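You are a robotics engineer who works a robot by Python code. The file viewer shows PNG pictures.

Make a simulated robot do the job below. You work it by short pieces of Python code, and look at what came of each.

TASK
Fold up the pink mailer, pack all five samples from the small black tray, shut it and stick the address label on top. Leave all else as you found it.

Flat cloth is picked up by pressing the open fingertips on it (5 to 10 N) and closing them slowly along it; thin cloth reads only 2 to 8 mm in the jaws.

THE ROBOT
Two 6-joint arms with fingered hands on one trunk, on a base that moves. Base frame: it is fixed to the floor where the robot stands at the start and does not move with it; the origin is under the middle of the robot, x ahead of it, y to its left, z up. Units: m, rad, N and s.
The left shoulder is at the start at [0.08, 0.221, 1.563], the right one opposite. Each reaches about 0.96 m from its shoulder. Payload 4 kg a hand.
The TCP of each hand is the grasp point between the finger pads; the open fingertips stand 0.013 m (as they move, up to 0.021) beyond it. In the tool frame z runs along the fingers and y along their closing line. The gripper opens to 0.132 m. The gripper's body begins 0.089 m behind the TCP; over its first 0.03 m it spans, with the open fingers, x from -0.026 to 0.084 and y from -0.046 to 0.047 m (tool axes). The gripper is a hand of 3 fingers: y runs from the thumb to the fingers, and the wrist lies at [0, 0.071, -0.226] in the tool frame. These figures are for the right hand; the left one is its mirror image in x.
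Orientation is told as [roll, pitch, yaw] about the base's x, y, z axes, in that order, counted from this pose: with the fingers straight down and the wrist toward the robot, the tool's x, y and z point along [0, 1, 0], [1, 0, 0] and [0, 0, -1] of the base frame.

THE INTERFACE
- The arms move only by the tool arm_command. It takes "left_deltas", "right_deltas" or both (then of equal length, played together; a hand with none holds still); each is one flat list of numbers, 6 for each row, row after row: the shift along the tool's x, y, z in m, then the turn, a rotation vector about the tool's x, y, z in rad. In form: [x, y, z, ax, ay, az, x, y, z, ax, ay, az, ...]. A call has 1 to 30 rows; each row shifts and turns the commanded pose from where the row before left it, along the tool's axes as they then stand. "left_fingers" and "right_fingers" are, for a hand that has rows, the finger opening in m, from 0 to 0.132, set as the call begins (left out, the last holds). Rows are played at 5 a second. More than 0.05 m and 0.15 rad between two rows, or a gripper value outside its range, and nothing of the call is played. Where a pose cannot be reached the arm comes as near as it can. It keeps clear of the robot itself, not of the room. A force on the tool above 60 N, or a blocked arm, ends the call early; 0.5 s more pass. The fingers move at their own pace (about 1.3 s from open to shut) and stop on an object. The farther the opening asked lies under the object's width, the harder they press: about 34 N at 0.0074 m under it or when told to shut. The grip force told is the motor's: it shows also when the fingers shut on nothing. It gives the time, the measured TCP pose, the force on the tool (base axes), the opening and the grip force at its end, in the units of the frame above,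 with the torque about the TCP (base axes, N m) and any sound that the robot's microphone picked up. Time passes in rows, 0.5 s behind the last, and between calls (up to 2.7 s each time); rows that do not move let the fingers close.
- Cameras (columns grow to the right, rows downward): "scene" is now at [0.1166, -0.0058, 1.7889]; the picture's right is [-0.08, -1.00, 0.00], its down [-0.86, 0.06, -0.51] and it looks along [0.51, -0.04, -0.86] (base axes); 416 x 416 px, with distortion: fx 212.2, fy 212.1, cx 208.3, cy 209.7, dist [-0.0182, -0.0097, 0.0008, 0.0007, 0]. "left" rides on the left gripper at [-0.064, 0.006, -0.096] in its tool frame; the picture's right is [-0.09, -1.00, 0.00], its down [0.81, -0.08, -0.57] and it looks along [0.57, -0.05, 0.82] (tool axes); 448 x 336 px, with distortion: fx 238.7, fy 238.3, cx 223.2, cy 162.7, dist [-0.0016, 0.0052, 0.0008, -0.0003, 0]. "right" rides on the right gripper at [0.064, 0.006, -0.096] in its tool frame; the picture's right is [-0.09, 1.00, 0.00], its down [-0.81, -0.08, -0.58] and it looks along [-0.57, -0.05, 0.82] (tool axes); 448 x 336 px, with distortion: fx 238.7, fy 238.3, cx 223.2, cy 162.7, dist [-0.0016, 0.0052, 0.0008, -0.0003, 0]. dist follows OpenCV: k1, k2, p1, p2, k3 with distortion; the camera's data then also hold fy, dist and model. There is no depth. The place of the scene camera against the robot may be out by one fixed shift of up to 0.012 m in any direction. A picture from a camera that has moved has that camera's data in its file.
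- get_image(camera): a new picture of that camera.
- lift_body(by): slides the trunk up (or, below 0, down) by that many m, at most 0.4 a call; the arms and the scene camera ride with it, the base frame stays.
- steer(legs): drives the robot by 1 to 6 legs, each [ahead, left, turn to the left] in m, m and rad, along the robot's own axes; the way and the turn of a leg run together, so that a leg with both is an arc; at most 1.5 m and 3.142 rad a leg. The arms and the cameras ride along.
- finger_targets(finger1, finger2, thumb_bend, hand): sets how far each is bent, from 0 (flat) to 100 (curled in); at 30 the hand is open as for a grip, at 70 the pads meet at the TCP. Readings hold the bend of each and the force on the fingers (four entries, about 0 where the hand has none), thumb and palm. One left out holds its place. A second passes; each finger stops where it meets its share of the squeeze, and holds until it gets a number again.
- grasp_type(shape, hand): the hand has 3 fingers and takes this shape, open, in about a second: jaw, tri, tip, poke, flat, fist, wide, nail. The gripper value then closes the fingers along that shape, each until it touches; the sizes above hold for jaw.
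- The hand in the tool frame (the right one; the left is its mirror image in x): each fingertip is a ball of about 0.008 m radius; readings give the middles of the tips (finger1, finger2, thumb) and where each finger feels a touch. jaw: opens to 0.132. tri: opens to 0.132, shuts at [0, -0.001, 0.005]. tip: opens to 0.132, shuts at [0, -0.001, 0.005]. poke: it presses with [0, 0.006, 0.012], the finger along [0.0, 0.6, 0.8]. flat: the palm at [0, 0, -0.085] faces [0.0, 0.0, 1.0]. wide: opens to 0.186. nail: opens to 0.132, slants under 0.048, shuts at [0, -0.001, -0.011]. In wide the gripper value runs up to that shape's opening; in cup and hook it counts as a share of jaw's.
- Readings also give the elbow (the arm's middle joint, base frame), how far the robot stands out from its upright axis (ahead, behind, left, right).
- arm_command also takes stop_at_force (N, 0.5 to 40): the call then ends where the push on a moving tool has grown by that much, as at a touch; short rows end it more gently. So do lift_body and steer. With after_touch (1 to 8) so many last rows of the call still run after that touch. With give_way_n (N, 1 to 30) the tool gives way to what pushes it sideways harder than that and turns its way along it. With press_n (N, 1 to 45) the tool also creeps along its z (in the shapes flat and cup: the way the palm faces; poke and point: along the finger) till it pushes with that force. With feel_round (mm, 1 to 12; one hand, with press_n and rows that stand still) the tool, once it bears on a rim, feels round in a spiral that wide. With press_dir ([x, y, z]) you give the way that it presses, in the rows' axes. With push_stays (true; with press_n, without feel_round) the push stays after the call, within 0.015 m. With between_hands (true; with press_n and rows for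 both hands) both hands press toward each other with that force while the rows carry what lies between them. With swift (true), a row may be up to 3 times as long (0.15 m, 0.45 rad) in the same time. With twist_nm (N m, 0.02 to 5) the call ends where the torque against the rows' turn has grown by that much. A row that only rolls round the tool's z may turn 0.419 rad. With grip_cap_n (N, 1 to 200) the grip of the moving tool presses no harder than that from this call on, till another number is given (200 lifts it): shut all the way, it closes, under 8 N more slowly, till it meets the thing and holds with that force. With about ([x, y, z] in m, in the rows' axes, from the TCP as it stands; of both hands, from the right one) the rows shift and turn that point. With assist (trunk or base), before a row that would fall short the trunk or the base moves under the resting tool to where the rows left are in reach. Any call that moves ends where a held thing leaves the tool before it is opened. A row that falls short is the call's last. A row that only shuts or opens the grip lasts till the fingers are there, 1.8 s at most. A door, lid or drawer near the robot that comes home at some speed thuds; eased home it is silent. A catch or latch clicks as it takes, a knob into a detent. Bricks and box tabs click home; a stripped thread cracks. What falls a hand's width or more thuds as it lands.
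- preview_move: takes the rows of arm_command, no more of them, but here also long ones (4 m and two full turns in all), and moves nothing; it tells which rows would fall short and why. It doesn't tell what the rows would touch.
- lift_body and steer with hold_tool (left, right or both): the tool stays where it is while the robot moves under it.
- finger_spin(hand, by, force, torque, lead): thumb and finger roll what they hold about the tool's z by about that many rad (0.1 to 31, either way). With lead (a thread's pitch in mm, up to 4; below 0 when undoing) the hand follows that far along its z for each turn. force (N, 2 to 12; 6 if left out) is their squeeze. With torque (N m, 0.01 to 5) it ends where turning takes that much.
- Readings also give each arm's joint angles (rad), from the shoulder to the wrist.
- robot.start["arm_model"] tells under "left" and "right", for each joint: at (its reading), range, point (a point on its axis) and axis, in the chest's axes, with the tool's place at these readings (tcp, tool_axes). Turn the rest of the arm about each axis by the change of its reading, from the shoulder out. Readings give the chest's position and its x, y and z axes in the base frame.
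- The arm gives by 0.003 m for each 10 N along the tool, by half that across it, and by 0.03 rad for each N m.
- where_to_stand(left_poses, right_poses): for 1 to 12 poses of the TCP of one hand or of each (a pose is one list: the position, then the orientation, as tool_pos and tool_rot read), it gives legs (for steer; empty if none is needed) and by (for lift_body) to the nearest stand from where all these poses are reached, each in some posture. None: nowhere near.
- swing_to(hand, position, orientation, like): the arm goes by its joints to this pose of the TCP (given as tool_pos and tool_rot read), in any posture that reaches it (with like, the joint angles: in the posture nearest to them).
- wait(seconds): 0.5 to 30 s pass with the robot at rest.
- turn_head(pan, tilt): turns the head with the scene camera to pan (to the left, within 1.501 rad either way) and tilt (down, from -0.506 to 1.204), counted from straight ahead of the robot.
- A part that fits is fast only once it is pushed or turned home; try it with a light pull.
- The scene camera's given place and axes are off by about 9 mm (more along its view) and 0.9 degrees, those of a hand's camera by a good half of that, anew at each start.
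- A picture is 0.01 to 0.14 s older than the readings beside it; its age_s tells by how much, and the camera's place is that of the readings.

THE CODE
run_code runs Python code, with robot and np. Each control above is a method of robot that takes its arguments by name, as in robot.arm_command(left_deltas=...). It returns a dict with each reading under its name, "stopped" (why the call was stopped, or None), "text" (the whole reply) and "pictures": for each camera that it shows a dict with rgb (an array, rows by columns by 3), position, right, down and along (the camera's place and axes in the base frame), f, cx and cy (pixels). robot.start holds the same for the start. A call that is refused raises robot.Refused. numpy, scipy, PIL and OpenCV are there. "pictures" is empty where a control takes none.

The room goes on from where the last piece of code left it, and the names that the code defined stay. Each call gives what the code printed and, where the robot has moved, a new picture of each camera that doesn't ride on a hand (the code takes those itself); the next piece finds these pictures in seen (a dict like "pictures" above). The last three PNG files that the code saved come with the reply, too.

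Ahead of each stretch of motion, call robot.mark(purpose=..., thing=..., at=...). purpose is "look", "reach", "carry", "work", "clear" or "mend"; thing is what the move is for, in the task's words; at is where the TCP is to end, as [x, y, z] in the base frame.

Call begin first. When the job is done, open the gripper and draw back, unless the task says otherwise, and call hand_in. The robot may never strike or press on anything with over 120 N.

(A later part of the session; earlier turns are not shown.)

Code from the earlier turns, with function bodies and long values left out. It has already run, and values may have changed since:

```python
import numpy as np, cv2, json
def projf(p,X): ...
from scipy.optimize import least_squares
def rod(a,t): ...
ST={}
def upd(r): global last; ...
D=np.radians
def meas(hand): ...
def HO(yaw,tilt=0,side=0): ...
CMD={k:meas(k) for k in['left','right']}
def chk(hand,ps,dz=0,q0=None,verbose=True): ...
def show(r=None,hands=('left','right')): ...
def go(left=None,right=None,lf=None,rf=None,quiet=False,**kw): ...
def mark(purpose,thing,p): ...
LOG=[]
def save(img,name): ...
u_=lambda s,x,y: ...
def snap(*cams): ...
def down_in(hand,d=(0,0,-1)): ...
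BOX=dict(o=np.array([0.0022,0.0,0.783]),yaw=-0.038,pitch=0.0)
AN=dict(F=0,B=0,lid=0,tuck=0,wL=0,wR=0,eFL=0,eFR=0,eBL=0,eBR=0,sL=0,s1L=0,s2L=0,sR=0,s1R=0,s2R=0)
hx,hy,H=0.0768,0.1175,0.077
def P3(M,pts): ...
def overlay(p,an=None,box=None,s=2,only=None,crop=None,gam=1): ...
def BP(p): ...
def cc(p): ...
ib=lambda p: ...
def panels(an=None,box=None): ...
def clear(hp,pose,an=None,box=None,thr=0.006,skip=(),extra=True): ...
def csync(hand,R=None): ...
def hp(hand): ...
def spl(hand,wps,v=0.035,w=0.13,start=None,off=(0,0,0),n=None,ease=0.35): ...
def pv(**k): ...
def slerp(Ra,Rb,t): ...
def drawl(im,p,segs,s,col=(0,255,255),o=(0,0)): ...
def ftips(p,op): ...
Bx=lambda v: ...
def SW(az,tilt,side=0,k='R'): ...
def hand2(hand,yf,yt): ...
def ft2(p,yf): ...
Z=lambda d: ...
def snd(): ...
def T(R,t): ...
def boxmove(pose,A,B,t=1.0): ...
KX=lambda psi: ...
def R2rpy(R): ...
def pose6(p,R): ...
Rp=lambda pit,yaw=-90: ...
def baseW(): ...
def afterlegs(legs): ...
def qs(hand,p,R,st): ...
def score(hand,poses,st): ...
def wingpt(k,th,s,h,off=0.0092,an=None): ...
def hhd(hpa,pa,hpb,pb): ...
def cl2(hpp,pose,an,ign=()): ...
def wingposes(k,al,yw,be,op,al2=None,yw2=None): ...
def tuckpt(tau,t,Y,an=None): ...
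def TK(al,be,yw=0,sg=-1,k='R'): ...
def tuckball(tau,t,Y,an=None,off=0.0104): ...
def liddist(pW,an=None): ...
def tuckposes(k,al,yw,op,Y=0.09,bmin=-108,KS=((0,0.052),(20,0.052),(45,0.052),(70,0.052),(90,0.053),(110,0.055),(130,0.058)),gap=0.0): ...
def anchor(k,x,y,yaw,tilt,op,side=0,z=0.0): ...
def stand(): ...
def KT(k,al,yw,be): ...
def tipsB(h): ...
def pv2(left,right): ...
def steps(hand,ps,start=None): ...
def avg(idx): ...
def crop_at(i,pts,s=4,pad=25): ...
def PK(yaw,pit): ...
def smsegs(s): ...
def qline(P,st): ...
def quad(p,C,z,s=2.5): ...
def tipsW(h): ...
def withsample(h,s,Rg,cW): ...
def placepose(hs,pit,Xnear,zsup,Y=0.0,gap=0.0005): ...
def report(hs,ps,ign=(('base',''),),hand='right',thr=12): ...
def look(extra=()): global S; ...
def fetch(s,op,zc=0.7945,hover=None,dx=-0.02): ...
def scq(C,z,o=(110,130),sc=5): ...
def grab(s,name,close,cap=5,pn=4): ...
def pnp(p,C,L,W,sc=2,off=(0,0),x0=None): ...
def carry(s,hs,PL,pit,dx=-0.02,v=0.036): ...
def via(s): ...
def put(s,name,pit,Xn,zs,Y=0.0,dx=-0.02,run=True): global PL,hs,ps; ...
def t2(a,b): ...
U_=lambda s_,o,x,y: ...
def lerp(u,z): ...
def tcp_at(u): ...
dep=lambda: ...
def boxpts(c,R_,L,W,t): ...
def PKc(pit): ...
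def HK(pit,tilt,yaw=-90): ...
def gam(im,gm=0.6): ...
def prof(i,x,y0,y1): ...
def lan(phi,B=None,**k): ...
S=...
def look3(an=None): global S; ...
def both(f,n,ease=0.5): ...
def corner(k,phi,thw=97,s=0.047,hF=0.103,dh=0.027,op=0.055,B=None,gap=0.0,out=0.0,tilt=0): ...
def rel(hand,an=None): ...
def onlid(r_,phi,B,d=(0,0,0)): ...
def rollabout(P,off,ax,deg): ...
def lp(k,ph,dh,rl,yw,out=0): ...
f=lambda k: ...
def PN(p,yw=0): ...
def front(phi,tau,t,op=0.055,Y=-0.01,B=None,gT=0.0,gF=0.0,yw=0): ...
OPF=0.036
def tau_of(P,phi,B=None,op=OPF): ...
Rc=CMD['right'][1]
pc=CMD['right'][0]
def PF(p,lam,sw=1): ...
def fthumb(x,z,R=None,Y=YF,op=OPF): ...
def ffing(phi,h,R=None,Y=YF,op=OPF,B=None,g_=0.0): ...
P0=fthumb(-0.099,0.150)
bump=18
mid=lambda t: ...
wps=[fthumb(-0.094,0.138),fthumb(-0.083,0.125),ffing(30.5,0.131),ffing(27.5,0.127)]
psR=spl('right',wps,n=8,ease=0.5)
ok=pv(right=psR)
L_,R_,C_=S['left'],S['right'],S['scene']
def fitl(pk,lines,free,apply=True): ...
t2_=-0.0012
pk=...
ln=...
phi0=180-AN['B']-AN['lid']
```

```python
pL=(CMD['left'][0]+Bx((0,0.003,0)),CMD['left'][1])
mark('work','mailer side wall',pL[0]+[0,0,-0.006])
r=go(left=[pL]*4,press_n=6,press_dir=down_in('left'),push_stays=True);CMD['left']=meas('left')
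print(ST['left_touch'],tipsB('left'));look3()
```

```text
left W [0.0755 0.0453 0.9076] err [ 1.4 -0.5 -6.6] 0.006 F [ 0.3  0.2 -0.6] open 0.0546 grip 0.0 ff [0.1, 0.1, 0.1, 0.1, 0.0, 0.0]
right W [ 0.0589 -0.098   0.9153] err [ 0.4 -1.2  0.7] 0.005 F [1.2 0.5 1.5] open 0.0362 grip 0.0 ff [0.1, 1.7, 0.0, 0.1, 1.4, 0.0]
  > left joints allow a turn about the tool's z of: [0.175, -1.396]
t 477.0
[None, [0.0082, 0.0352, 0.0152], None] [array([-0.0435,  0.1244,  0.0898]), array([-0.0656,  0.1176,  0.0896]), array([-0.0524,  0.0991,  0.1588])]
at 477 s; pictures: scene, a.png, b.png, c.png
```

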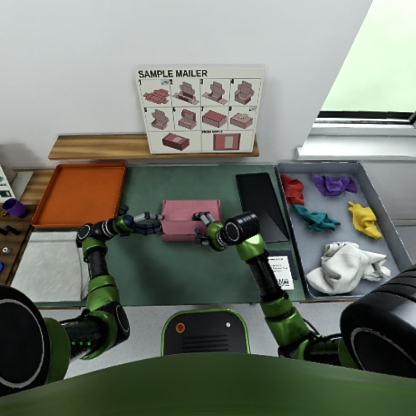

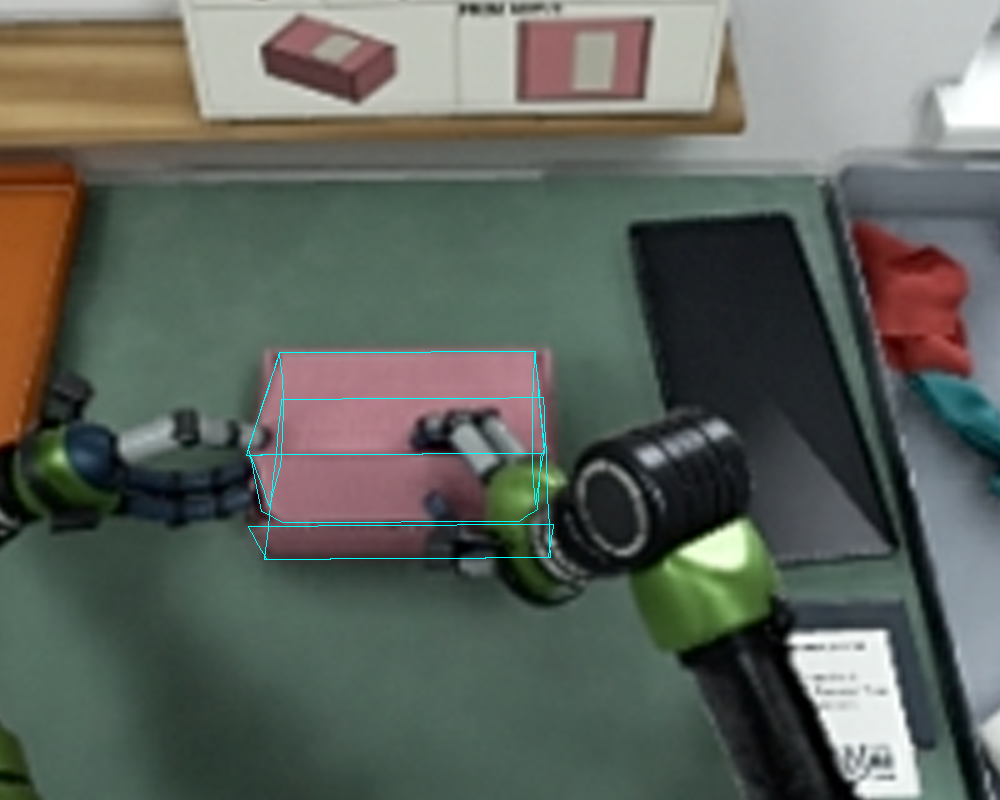

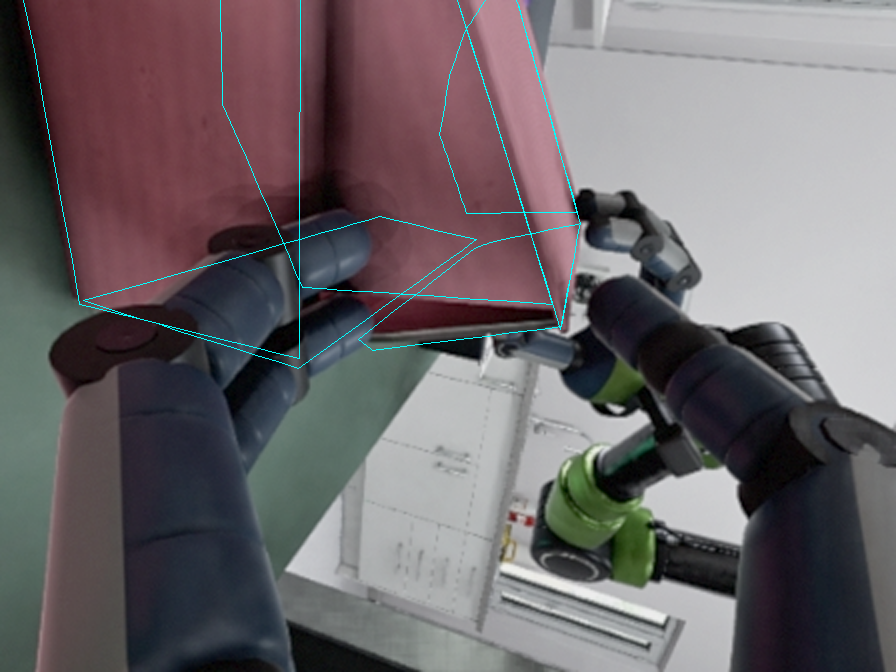

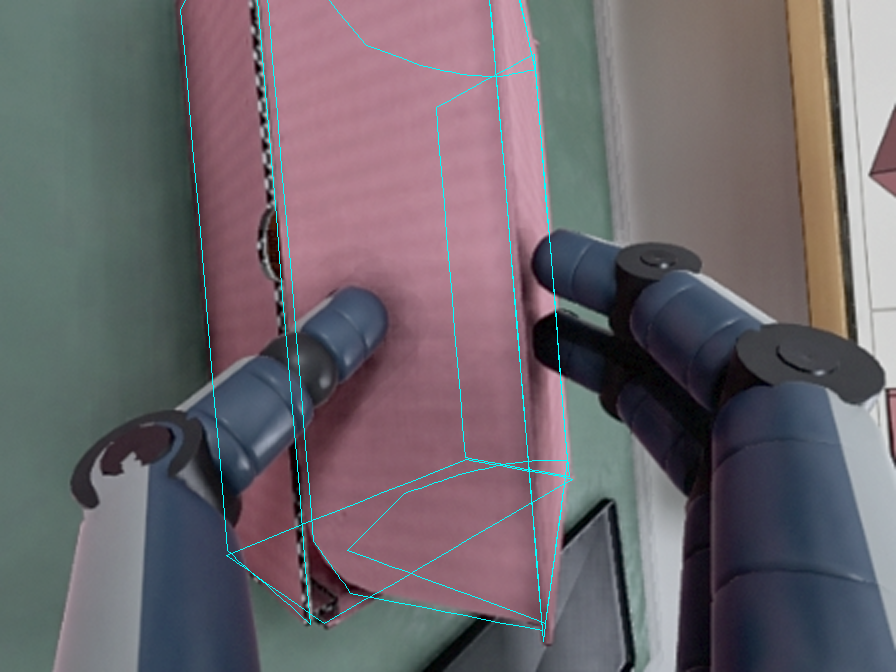

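```python
r=upd(robot.wait(seconds=0.6));show(r);print(ST['left_touch'],tipsB('left'),tipsB('right'))
```

```text
left W [0.0756 0.0453 0.9054] err [ 0.1  0.  -2.2] 0.000 F [-0.1  0.7  0.7] open 0.0546 grip 0.0 ff [0.1, 0.2, 0.0, 0.0, 0.0, 0.0]
right W [ 0.0589 -0.098   0.9153] err [ 0.4 -1.2  0.7] 0.005 F [ 0.4 -0.3  1.4] open 0.0362 grip 0.1 ff [0.0, 1.5, 0.0, 0.0, 1.3, 0.1]
t 477.6
[None, [0.0095, 0.0362, 0.0147], None] [array([-0.0434,  0.1244,  0.0876]), array([-0.0655,  0.1176,  0.0874]), array([-0.0523,  0.0991,  0.1566])] [array([-0.051 , -0.0162,  0.1545]), array([-0.0415, -0.0351,  0.1456]), array([-0.0814, -0.0255,  0.1097])]
at 478 s; pictures: scene
```

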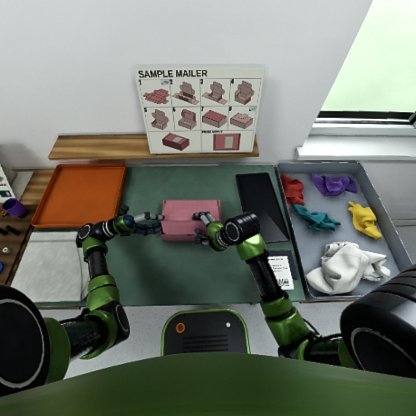

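```python
r=upd(robot.wait(seconds=0.8));show(r);print(ST['left_touch'],tipsB('left'),tipsB('right'));look3()
```

```text
left W [0.0753 0.0456 0.9025] err [-0.2  0.3 -5.1] 0.002 F [0.3 1.  3.5] open 0.0537 grip 0.0 ff [0.1, 3.7, 0.0, 0.1, 0.1, 0.0]
right W [ 0.0585 -0.0982  0.9154] err [ 0.  -1.3  0.8] 0.005 F [-0.8  0.4  1.3] open 0.0356 grip 0.0 ff [0.0, 1.5, 0.0, 0.1, 1.2, 0.0]
t 478.5
[None, [0.014, 0.0392, 0.0082], None] [array([-0.0437,  0.1246,  0.0847]), array([-0.0656,  0.1176,  0.0874]), array([-0.0526,  0.0993,  0.1537])] [array([-0.0514, -0.0163,  0.1546]), array([-0.0418, -0.0353,  0.1457]), array([-0.0818, -0.0257,  0.1098])]
at 479 s; pictures: scene, a.png, b.png, c.png
```

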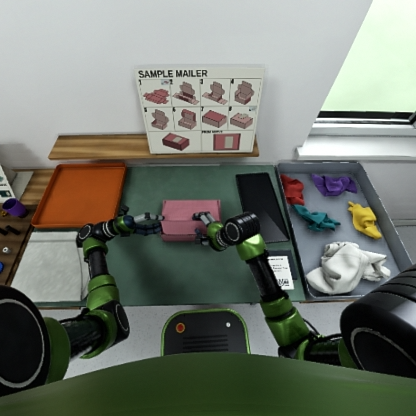

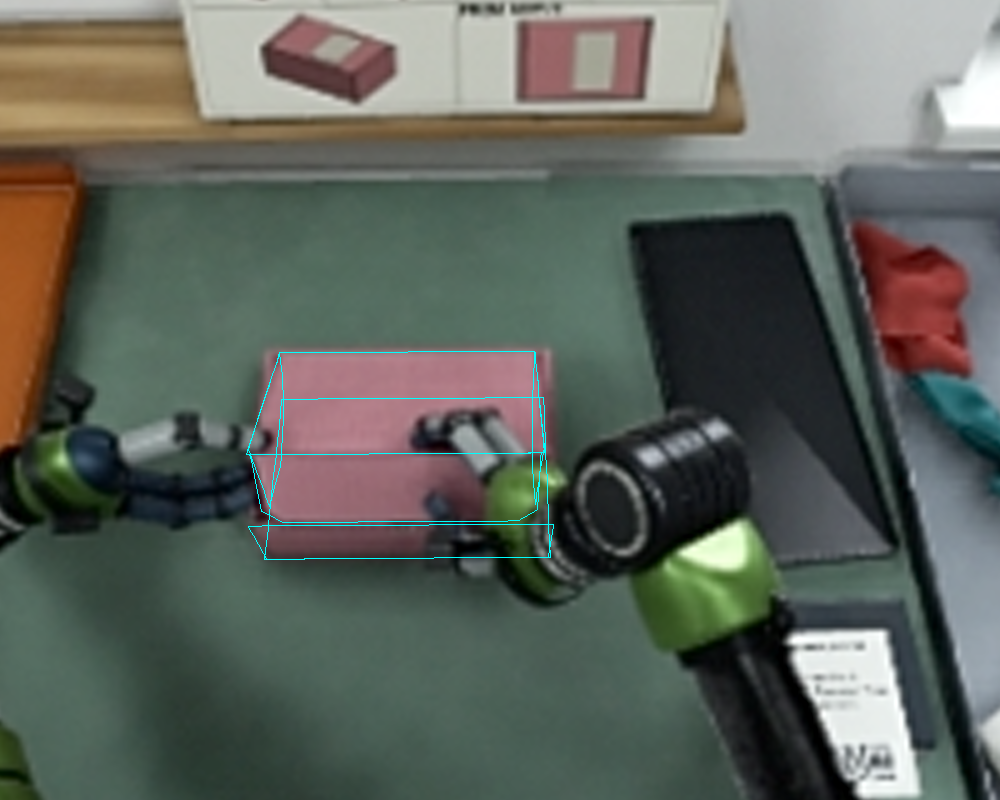

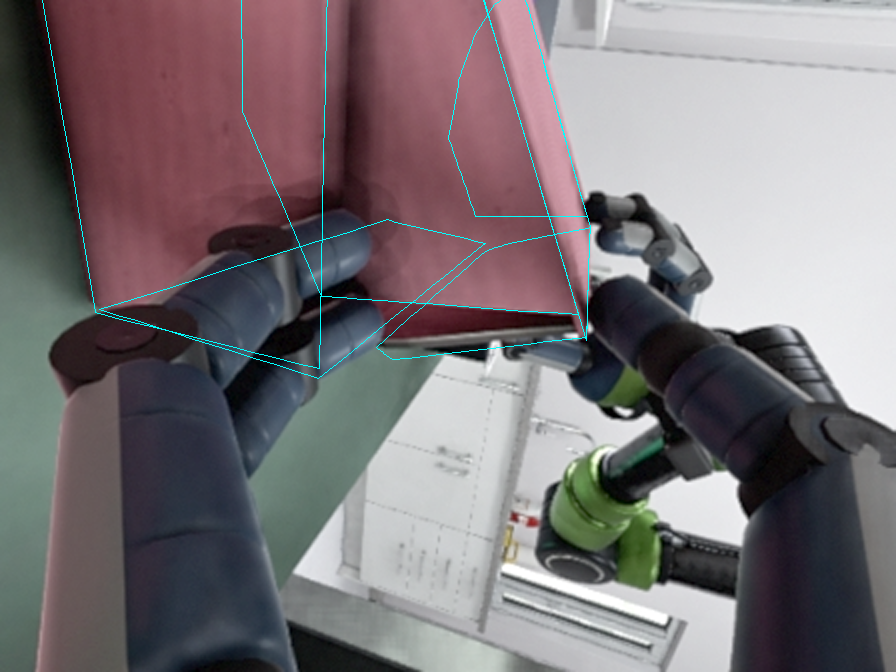

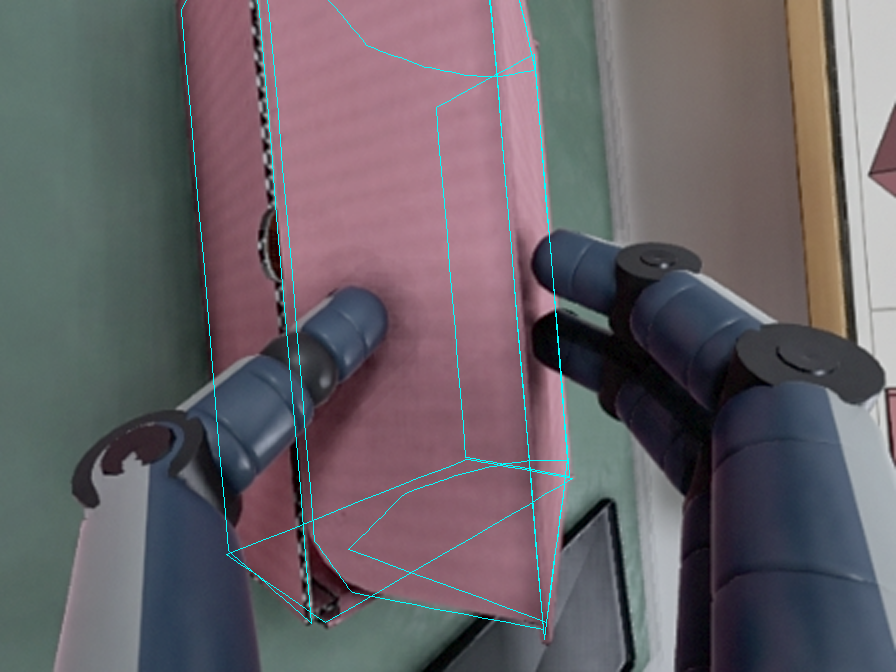

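```python
wps=[ffing(27.3,0.1265),ffing(24.5,0.1235),ffing(21.5,0.124)]
for P,ph in zip(wps,(27.3,24.5,21.5)):print(tau_of(P,ph),ib(P[0]).round(4),clear(hp('right'),P,an=lan(ph,tuck=110),thr=0.014))
print(ib(CMD['right'][0]).round(4))
psR=spl('right',wps,n=6,ease=0.3);ok=pv(right=psR);print(ok)
if ok['right']=='ok':
    mark('work','mailer front flap',psR[-1][0]);r=go(right=psR,stop_at_force=5)
    t_=tau_of(meas('right'),22);print(t_,ST['right_touch']);look3(lan(22,tuck=t_[0]))
```

```text
(np.float64(113.4), np.float64(0.038), array([-0.07 ,  0.109]), array([-0.063,  0.078])) [-0.0571 -0.0281  0.1315] ['lid/f2d 0', 'tuck/thd -1']
(np.float64(114.8), np.float64(0.037), array([-0.071,  0.102]), array([-0.061,  0.071])) [-0.0575 -0.0281  0.125 ] ['lid/f2d 0', 'tuck/thd -1']
(np.float64(111.2), np.float64(0.035), array([-0.074,  0.097]), array([-0.065,  0.064])) [-0.061  -0.0281  0.1194] ['F/thd 10', 'lid/f2d 0', 'tuck/thd 1']
[-0.0664 -0.0275  0.1321]
{'right': 'ok'}
left W [0.0755 0.0452 0.903 ] err [ 0.  -0.1 -4.6] 0.003 F [-0.8 -0.5  7.8] open 0.0543 grip 0.0 ff [0.1, 7.8, 0.0, 0.0, 0.0, 0.0]
right W [ 0.0633 -0.0983  0.9038] err [-0.6 -0.7  1.9] 0.005 F [-0.2 -0.8  1.2] open 0.0361 grip 0.2 ff [0.0, 0.9, 0.0, 0.1, 1.5, 0.1]
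  > right joints allow a turn about the tool's z of: [2.793, -2.967]
t 480.3
(np.float64(110.1), np.float64(0.035), array([-0.075,  0.099]), array([-0.067,  0.065])) [None, [-0.0127, 0.0213, 0.0066], [-0.0049, -0.0279, 0.0137]]
at 480 s; pictures: scene, a.png, b.png, c.png
```

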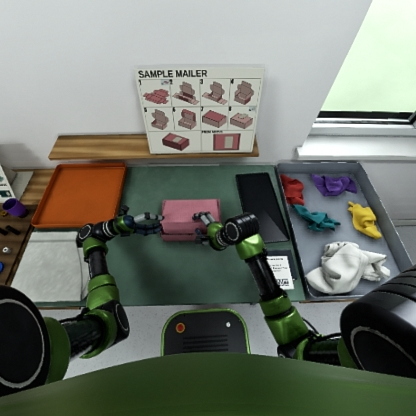

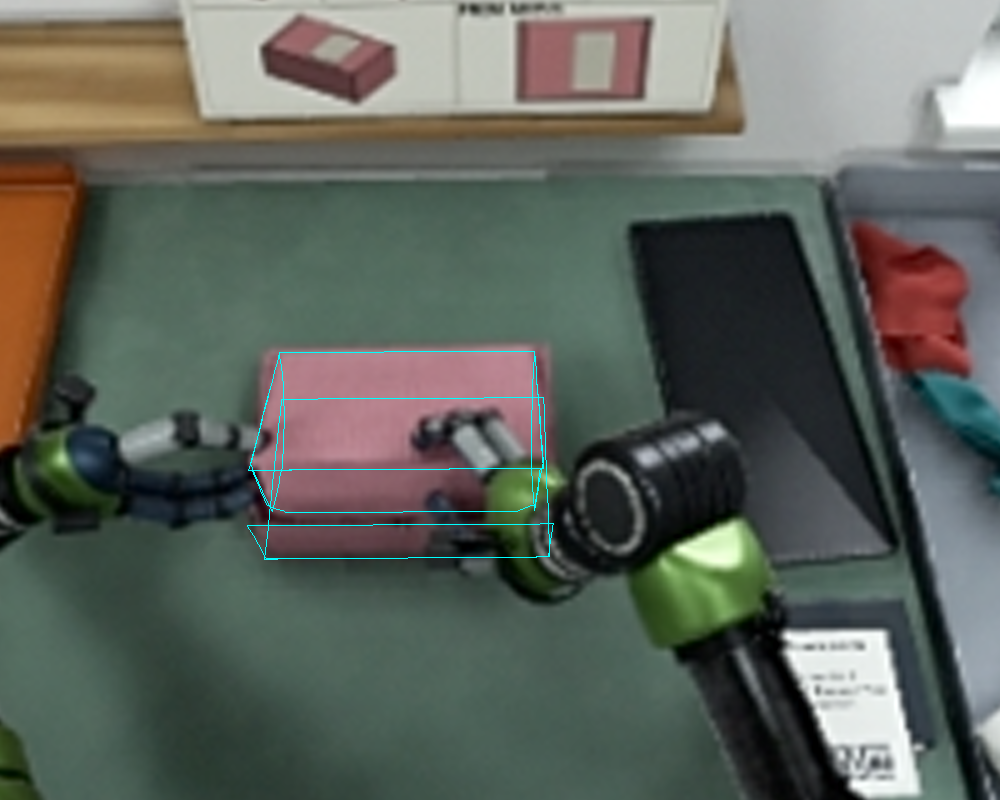

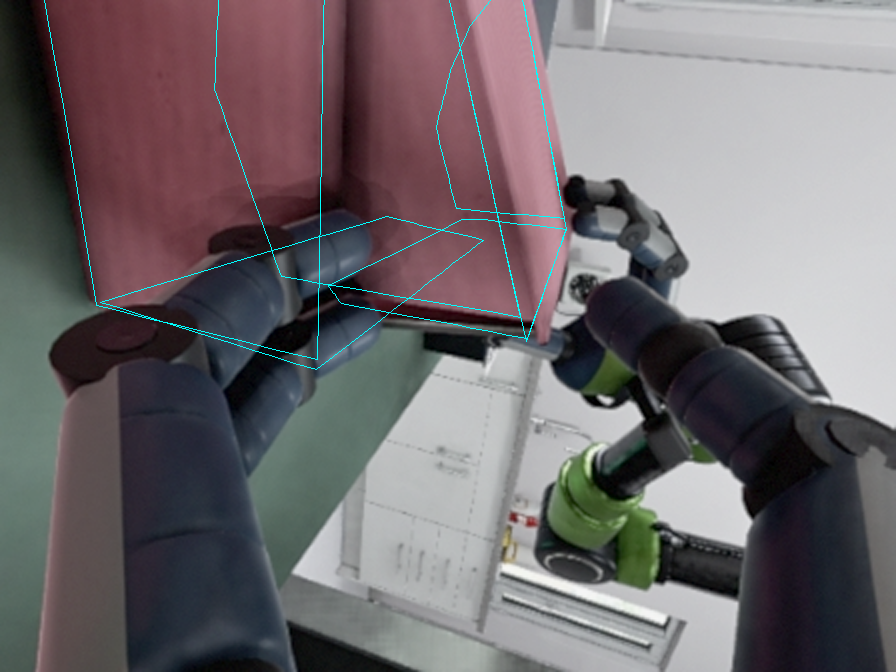

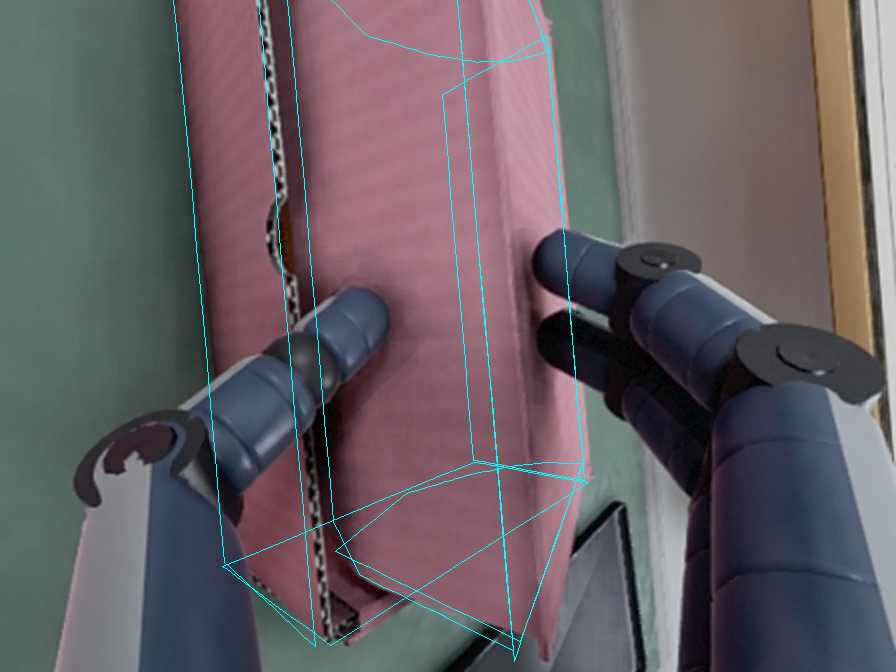

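```python
L_,R_,C_=S['left'],S['right'],S['scene']
AN.update(lan(23,89,tuck=105))
pk=[(L_,2,'lid',(0.15,0.1065,-0.0024),(548,341)),(L_,2,'base',(-hx,hy,-0.0024),(88,298)),(R_,2,'lid',(0.15,-0.1065,-0.0024),(548,660)),(R_,2,'F',(0.077,0.116,t2_),(328,638)),
    (C_,5,'base',(-hx,hy),(264+550,554+650)),(C_,5,'B',(0.077,0.116,-0.0024),(263+550,349+650)),(C_,5,'B',(0.077,-0.116,-0.0024),(549+550,345+650))]
ln=[(R_,2,'F',(0.077,-0.05,t2_),(0.077,0.1,t2_),(264,20)),(R_,2,'F',(0.077,-0.05,t2_),(0.077,0.1,t2_),(281,185)),(R_,2,'tuck',(0.068,0.05,-0.0024),(0.068,-0.08,-0.0024),(294,240)),
    (R_,2,'base',(-hx-0.002,0.05,0),(-hx-0.002,-0.1,0),(175,10)),(R_,2,'base',(-hx-0.002,0.05,0),(-hx-0.002,-0.1,0),(213,360)),(L_,2,'tuck',(0.0,0.104,t2_),(0.056,0.103,t2_),(388,324)),(R_,2,'tuck',(0.0,-0.104,t2_),(0.056,-0.103,t2_),(410,595)),
    (R_,2,'lid',(0.15,0.05,-0.0024),(0.15,-0.1,-0.0024),(488,20))]
fitl(pk,ln,['ox','oy','yaw','F','B','lid','tuck'])
phi0=180-AN['B']-AN['lid'];print(phi0,'tip',ib(tuckpt(AN['tuck'],0.068,0)).round(4),'wall top inner',ib(P3(panels()['F'][0],[(0.077,0,0)])[0]).round(4),tau_of(meas('right'),phi0))
print(tipsB('right'),tipsB('left'),[liddist(p).round(4) for p in tipsW('right')])
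save(overlay(R_,s=3,gam=0.5,only=[],crop=(100,60,300,336)),'c.png')
```

```text
{'ox': 129.4, 'oy': -70.3, 'yaw': -0.9, 'F': 86.3, 'B': 92.6, 'lid': 63.9, 'tuck': 106.6} res [ 0.2 -0.2  0.2 -0.6 -0.1 -1.3 -0.1  0.   0.1  0.5  0.4  0.4 -1.4  0.
  0.1  0.1  2.5 -0.1 -0.5  1.1  2.1 -0.4]
23.49581663447068 tip [-0.0737 -0.      0.0694] wall top inner [-0.0817 -0.      0.0768] (np.float64(107.4), np.float64(0.04), array([-0.079,  0.099]), array([-0.073,  0.069]))
[array([-0.0505, -0.0168,  0.143 ]), array([-0.04 , -0.036,  0.135]), array([-0.0789, -0.0269,  0.0992])] [array([-0.0449,  0.1236,  0.0852]), array([-0.0674,  0.1172,  0.0875]), array([-0.0551,  0.1006,  0.1534])] [array([ 0.1398, -0.0168, -0.0113]), array([ 0.127 , -0.036 , -0.0081]), array([ 0.1484, -0.0269,  0.0402])]
at 480 s; pictures: c.png
```

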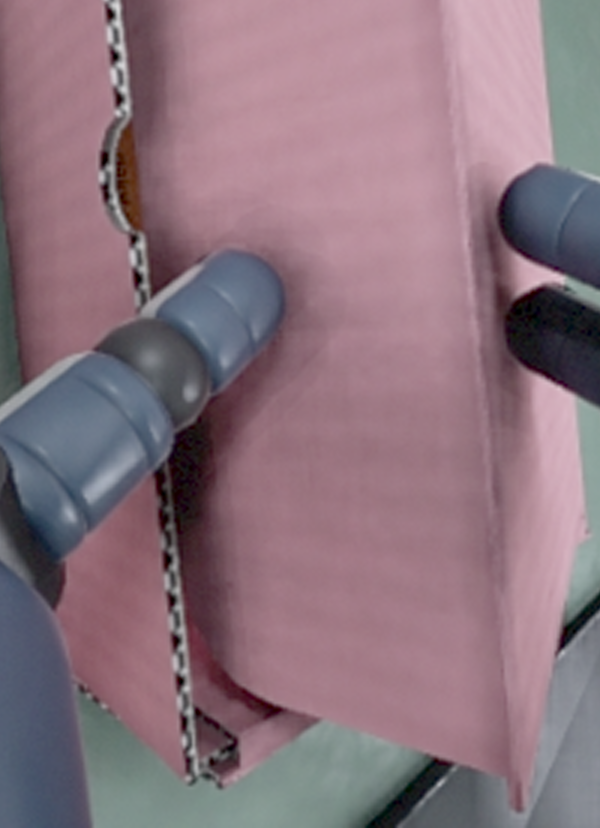

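```python
Rl=[r_ for r_ in[CMD['left'][1]]][0];print(ib(meas('left')[0]).round(4));csync('left');print(ib(CMD['left'][0]).round(4))
def PKL(yaw,pit):return rod([0,0,1],D(yaw))@rod([0,1,0],-D(pit))@HO(90)
print(PKL(0,30).round(2))
hR=hp('right')
K=[(20.5,0.130,49),(17,0.138,46),(12,0.141,42),(6,0.140,40),(0,0.139,40),(-2.5,0.139,40)]
wps=[ffing(ph,h,PF(p,55),B=91) for ph,h,p in K]
for P,(ph,h,p) in zip(wps,K):
    t_=tau_of(P,ph,91);print(ph,t_[:3],round(qs('right',*P,stand())[1],2),clear(hR,P,an=lan(ph,91,tuck=92),thr=0.014))
WL=(BP((-0.03,0.19,0.165)),PKL(np.degrees(BOX['yaw']),28));print(qs('left',*WL,stand()))
```

```text
[-0.0558  0.1146  0.1205]
[-0.0547  0.1136  0.118 ]
[[-0.87  0.    0.5 ]
 [ 0.    1.    0.  ]
 [-0.5   0.   -0.87]]
20.5 (np.float64(99.3), np.float64(0.035), array([-0.082,  0.098])) 0.35 ['F/thd 13', 'lid/f2d 0', 'tuck/thd -4']
17 (np.float64(77.8), np.float64(0.036), array([-0.095,  0.095])) 0.31 ['F/thd 13', 'lid/f2d 0', 'tuck/f1d 8']
12 (np.float64(61.1), np.float64(0.037), array([-0.104,  0.087])) 0.26 ['lid/f2d 0', 'tuck/f2d 6']
6 (np.float64(51.4), np.float64(0.037), array([-0.107,  0.074])) 0.26 ['lid/f2d 0', 'tuck/f2d 6']
0 (np.float64(44.1), np.float64(0.036), array([-0.108,  0.059])) 0.3 ['F/f2d 13', 'lid/f2d 0', 'tuck/f2d 7']
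-2.5 (np.float64(40.6), np.float64(0.036), array([-0.108,  0.053])) 0.32 ['F/f1d 9', 'lid/f2d 0', 'tuck/f2d 7']
(array([ 0.2279, -0.056 ,  0.    ,  2.1633,  0.8193, -1.7655,  1.4348]), np.float64(0.24159364292132413), np.float64(0.3150151679528587))
at 480 s; pictures: scene
```

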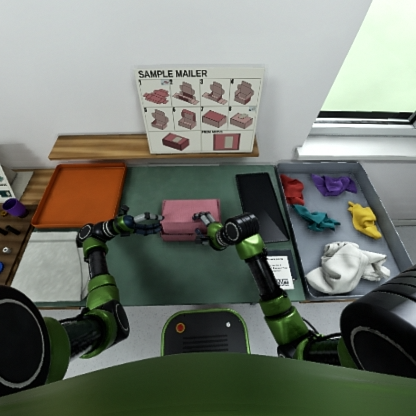

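```python
wps=[ffing(ph,h,PF(p,55),B=91) for ph,h,p in K[:4]]+[ffing(0.0,0.138,PF(40,55),B=91)]
n=14;psR=spl('right',wps,n=n,ease=0.2)
pl,Rl=CMD['left'];WL1=(BP((-0.045,0.165,0.15)),slerp(Rl,WL[1],0.45))
psL=[CMD['left']]*2+spl('left',[(pl+Bx((0,0.004,0.008)),Rl),(pl+Bx((0.002,0.022,0.018)),slerp(Rl,WL[1],0.12)),WL1],n=n-2,ease=0.2)
report(hp('left'),psL,ign=(),hand='left',thr=6);chk('right',psR);ok=pv2(psL,psR);print(ok)
if ok=='ok':
    mark('work','mailer lid',psR[-1][0]);r=go(left=psL,right=psR,stop_at_force=11)
    print(tipsB('right'));AN.update(lan(0,91,tuck=90,wL=90,wR=90));look3()
```

```text
0 [-0.055  0.114  0.118] (-6.7, 's1L/f2d') []
  1 [-0.055  0.114  0.118] (-6.7, 's1L/f2d') []
  2 [-0.055  0.118  0.126] (2.9, 's1L/f2d') []
n 14 (np.float64(0.01), 0.057)
left n 14 min margin 0.12 at 0 max step 0.05 q end [ 0.46  0.02  0.    1.79  1.49 -1.86  1.5 ]
right n 14 min margin 0.26 at 8 max step 0.02 q end [-0.33 -0.2   0.    2.01  0.46 -1.71  0.06]
ok
left W [0.0874 0.0965 0.9334] err [0.3 1.  0.9] 0.006 F [1.3 0.3 0.8] open 0.0552 grip 0.0 ff [0.0, 0.0, 0.0, 0.1, 0.0, 0.0]
right W [ 0.0388 -0.0975  0.864 ] err [-0.5 -0.6  2.2] 0.005 F [-1.3  1.3  1.3] open 0.0361 grip 0.0 ff [0.0, 1.8, 0.0, 0.0, 0.0, 0.1]
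  > left joints allow a turn about the tool's z of: [0.175, -1.571]
  > right joints allow a turn about the tool's z of: [2.793, -3.142]
t 484.2
[array([-0.0718, -0.016 ,  0.1003]), array([-0.0645, -0.036 ,  0.0891]), array([-0.1087, -0.0263,  0.0616])]
at 484 s; pictures: scene, a.png, b.png, c.png
```

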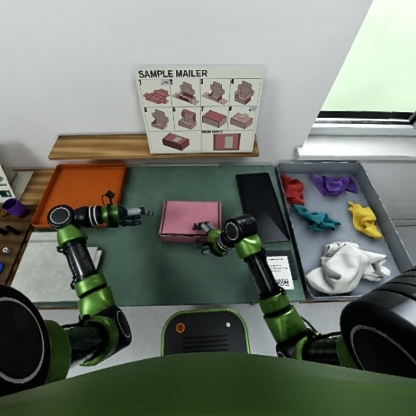

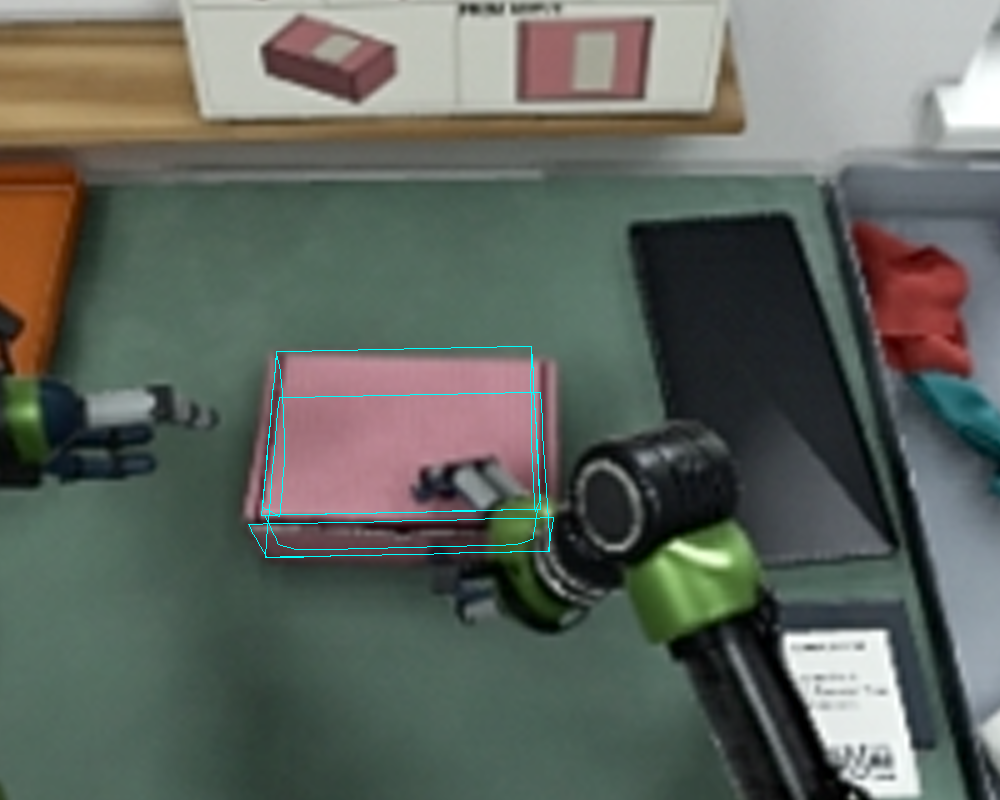

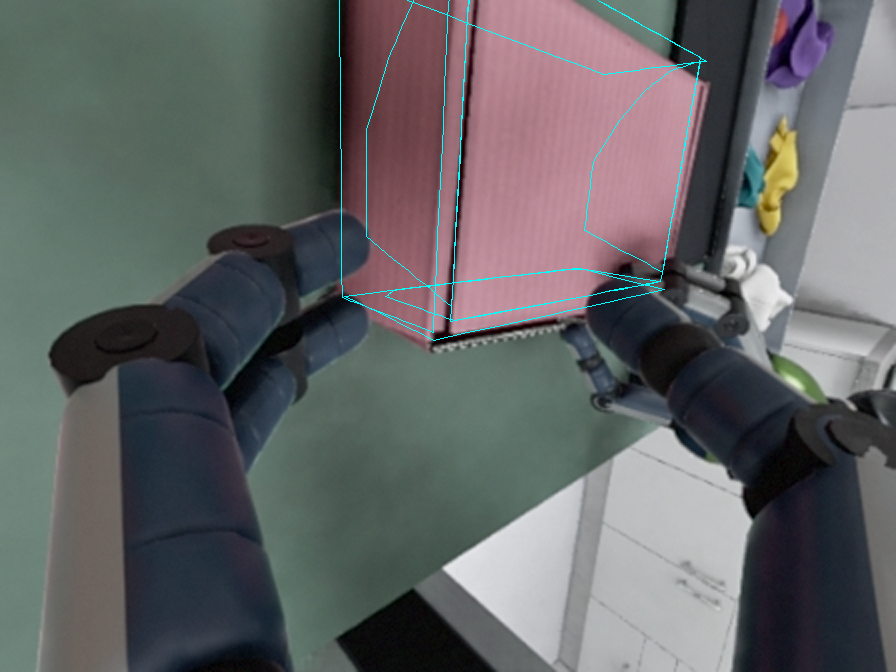

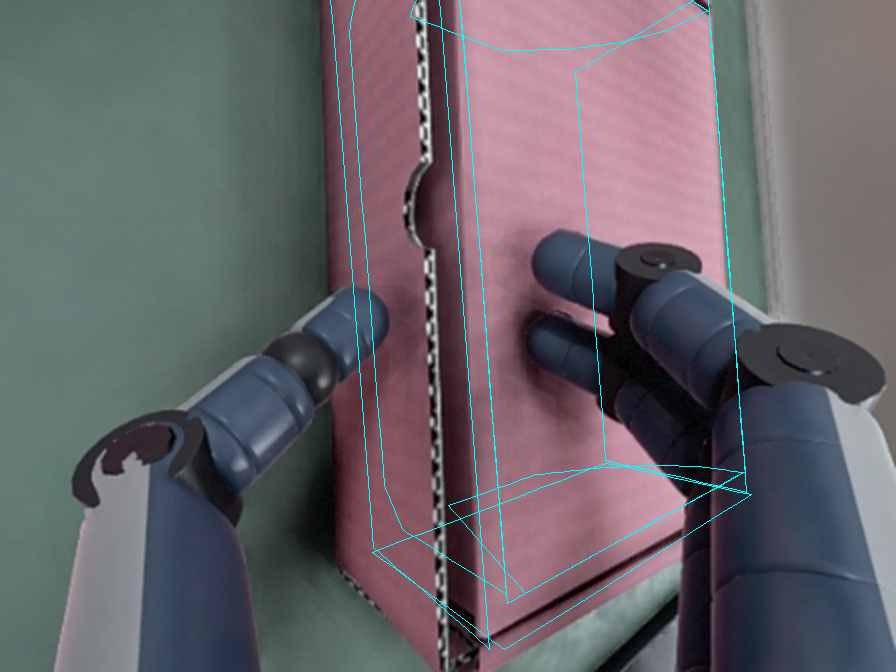

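```python
p,R=CMD['right'];psR=[(p+Bx((0.0006*i,0,-0.0025*i)),R) for i in range(1,6)]
mark('work','mailer lid',psR[-1][0]);r=go(right=psR,stop_at_force=5);print(tipsB('right'))
r=upd(robot.wait(seconds=2.5));show(r);print(tipsB('right'),ST['right_touch']);S=snap()
save(overlay(S['scene'],s=8,crop=(140,180,240,260),gam=0.7,only=[]),'a.png');save(overlay(S['left'],s=2,gam=0.7,only=[]),'b.png');save(overlay(S['right'],s=2,gam=0.7,only=[]),'c.png')
```

```text
STOPPED: stopped in row 5 (right hand): the force on the tool changed by as much as was asked; the commanded pose now lies on the row's line, as far along as the tool got
left W [0.0876 0.0962 0.9336] err [0.6 0.8 1.1] 0.006 F [-1.2  0.4  0.1] open 0.0552 grip 0.1 ff [0.0, 0.0, 0.0, 0.1, 0.1, 0.0]
right W [ 0.0422 -0.0966  0.8553] err [-0.1  0.3  6. ] 0.013 F [ 0.1 -0.8  2.9] open 0.036 grip 0.0 ff [0.0, 2.5, 0.0, 0.0, 0.0, 0.1]
  > right joints allow a turn about the tool's z of: [2.793, -2.967]
  > stopped in row 5 (right hand): the force on the tool changed by as much as was asked; the commanded pose now lies on the row's line, as far along as the tool got
t 485.9
[array([-0.0685, -0.0151,  0.0918]), array([-0.0589, -0.0338,  0.0811]), array([-0.1052, -0.0253,  0.0528])]
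left W [0.0875 0.0964 0.9335] err [0.5 1.  1. ] 0.008 F [ 0.6 -0.5 -1.1] open 0.0552 grip 0.0 ff [0.0, 0.1, 0.0, 0.1, 0.0, 0.1]
right W [ 0.0425 -0.0968  0.8557] err [ 0.3 -0.2  0.4] 0.005 F [1.9 0.  2.8] open 0.0362 grip 0.0 ff [0.0, 3.0, 0.0, 0.0, 0.1, 0.0]
t 488.4
[array([-0.0682, -0.0153,  0.0921]), array([-0.059 , -0.0348,  0.0819]), array([-0.105 , -0.0255,  0.0533])] [None, [-0.0153, 0.0258, 0.0141], None]
at 488 s; pictures: scene, a.png, b.png, c.png
```

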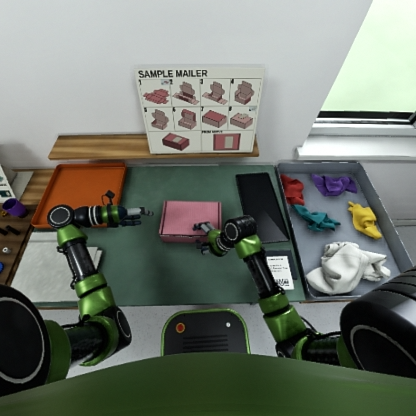

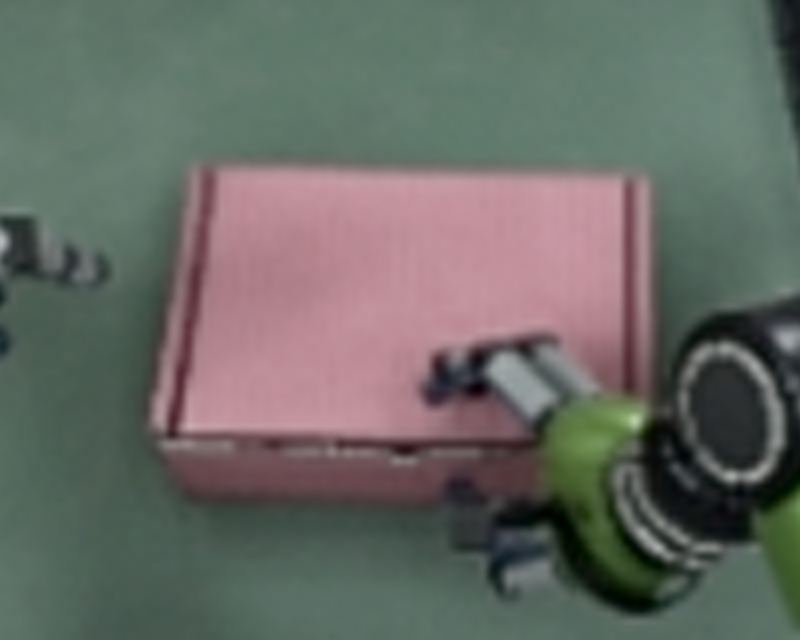

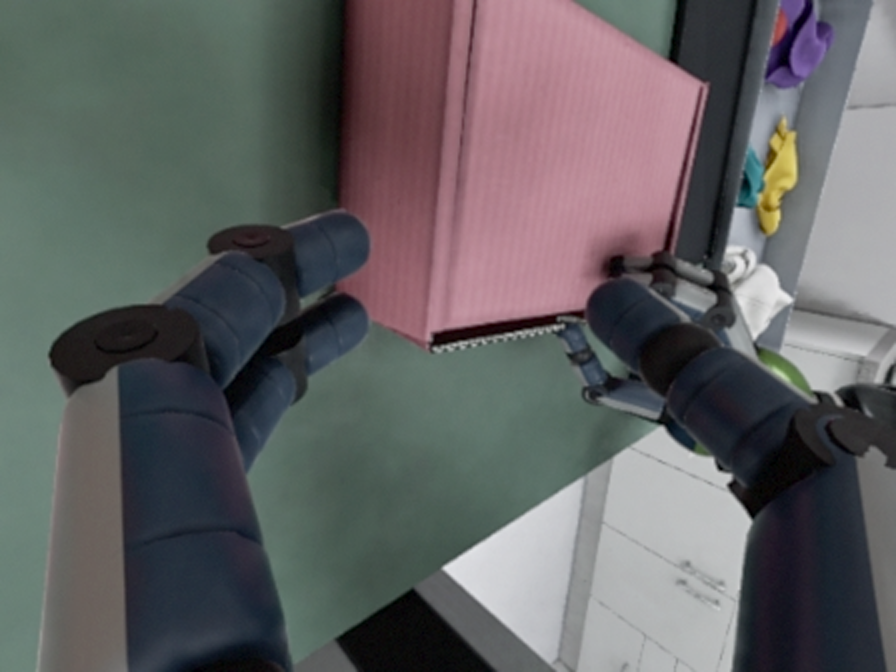

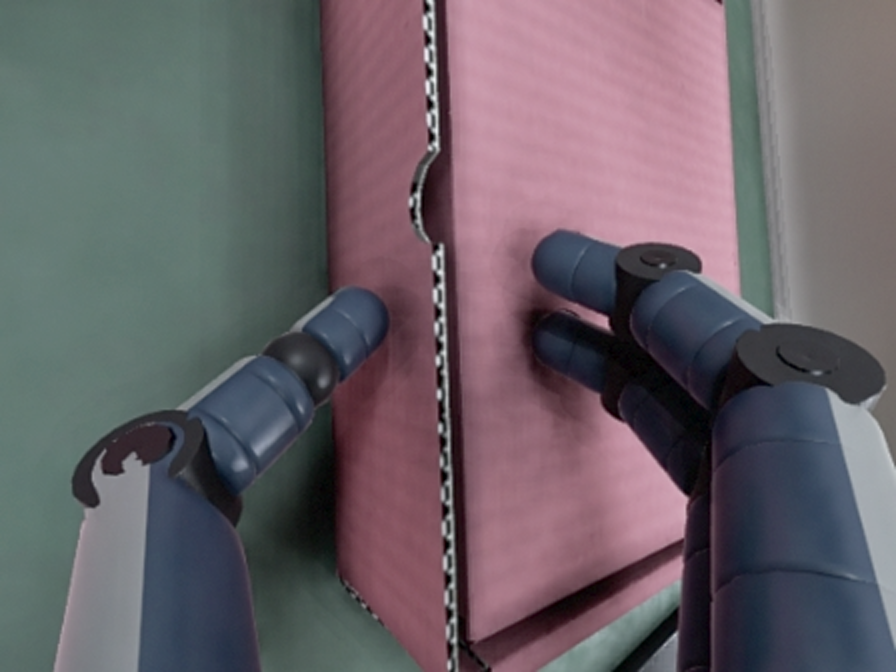

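```python
csync('right')
LC=np.array([[-0.166,-0.343,0.852],[-0.166,-0.424,0.852],[-0.048,-0.424,0.852],[-0.048,-0.343,0.852]])
c=[]
for i,p in enumerate(LOG):
    q=cc(p);uv=projf(q,LC);W_=448 if p['cam']!='scene' else 416;H_=336 if p['cam']!='scene' else 416
    ins=((uv[:,0]>0)&(uv[:,0]<W_)&(uv[:,1]>0)&(uv[:,1]<H_)).sum()
    d=np.linalg.norm(q['position']-LC.mean(0))
    if ins>=2 and p['cam']!='scene' and d<0.62:c.append((i,p['cam'],round(p['t'],1),int(ins),round(d,2),q['position'].round(2).tolist()))
for x in c:print(x)
uv=projf(S['scene'],LC);print(uv)
x0,y0=250,238
im=overlay(S['scene'],s=12,crop=(x0,y0,x0+60,y0+70),gam=0.7,only=[]).copy()
save(drawl(im,S['scene'],[(LC[i],LC[(i+1)%4]) for i in range(4)],12,o=(x0,y0)),'a.png')
```

```text
(1, 'left', 11.0, 2, np.float64(0.61), [-0.1, 0.2, 1.05])
(136, 'left', 223.6, 4, np.float64(0.6), [-0.2, 0.21, 0.82])
(139, 'left', 227.2, 4, np.float64(0.61), [-0.2, 0.22, 0.82])
(142, 'left', 232.8, 4, np.float64(0.53), [0.05, 0.04, 1.13])
(145, 'left', 236.6, 4, np.float64(0.54), [-0.07, 0.06, 1.15])
(148, 'left', 238.9, 4, np.float64(0.54), [-0.07, 0.06, 1.15])
(151, 'left', 243.8, 4, np.float64(0.54), [-0.07, 0.06, 1.15])
(154, 'left', 247.2, 4, np.float64(0.54), [-0.07, 0.06, 1.15])
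(157, 'left', 249.7, 4, np.float64(0.54), [-0.07, 0.06, 1.15])
(160, 'left', 251.9, 4, np.float64(0.54), [-0.07, 0.06, 1.15])
(163, 'left', 253.3, 4, np.float64(0.54), [-0.07, 0.06, 1.15])
(166, 'left', 257.0, 2, np.float64(0.4), [-0.12, 0.01, 0.94])
(169, 'left', 259.6, 2, np.float64(0.4), [-0.12, 0.01, 0.92])
(187, 'left', 283.9, 4, np.float64(0.58), [-0.15, 0.2, 0.83])
(190, 'left', 285.9, 4, np.float64(0.58), [-0.17, 0.19, 0.83])
(193, 'left', 289.1, 4, np.float64(0.58), [-0.16, 0.19, 0.83])
(229, 'left', 341.4, 4, np.float64(0.61), [0.2, 0.14, 0.9])
(238, 'left', 356.8, 2, np.float64(0.48), [0.17, -0.01, 0.97])
(242, 'right', 361.0, 2, np.float64(0.25), [0.13, -0.4, 0.94])
(318, 'left', 459.0, 4, np.float64(0.61), [0.23, 0.11, 0.94])
(324, 'left', 464.6, 4, np.float64(0.6), [0.18, 0.13, 0.96])
(327, 'left', 467.7, 4, np.float64(0.58), [0.12, 0.15, 0.93])
(330, 'left', 472.9, 4, np.float64(0.58), [0.12, 0.15, 0.93])
(333, 'left', 475.6, 4, np.float64(0.59), [0.12, 0.15, 0.93])
(336, 'left', 477.0, 4, np.float64(0.59), [0.12, 0.15, 0.93])
(339, 'left', 478.5, 4, np.float64(0.59), [0.12, 0.15, 0.92])
(342, 'left', 480.3, 4, np.float64(0.59), [0.12, 0.15, 0.92])
[[271.541  289.6769]
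 [295.1827 288.4803]
 [287.1665 254.839 ]
 [265.2718 255.78  ]]
at 488 s; pictures: scene, a.png
```

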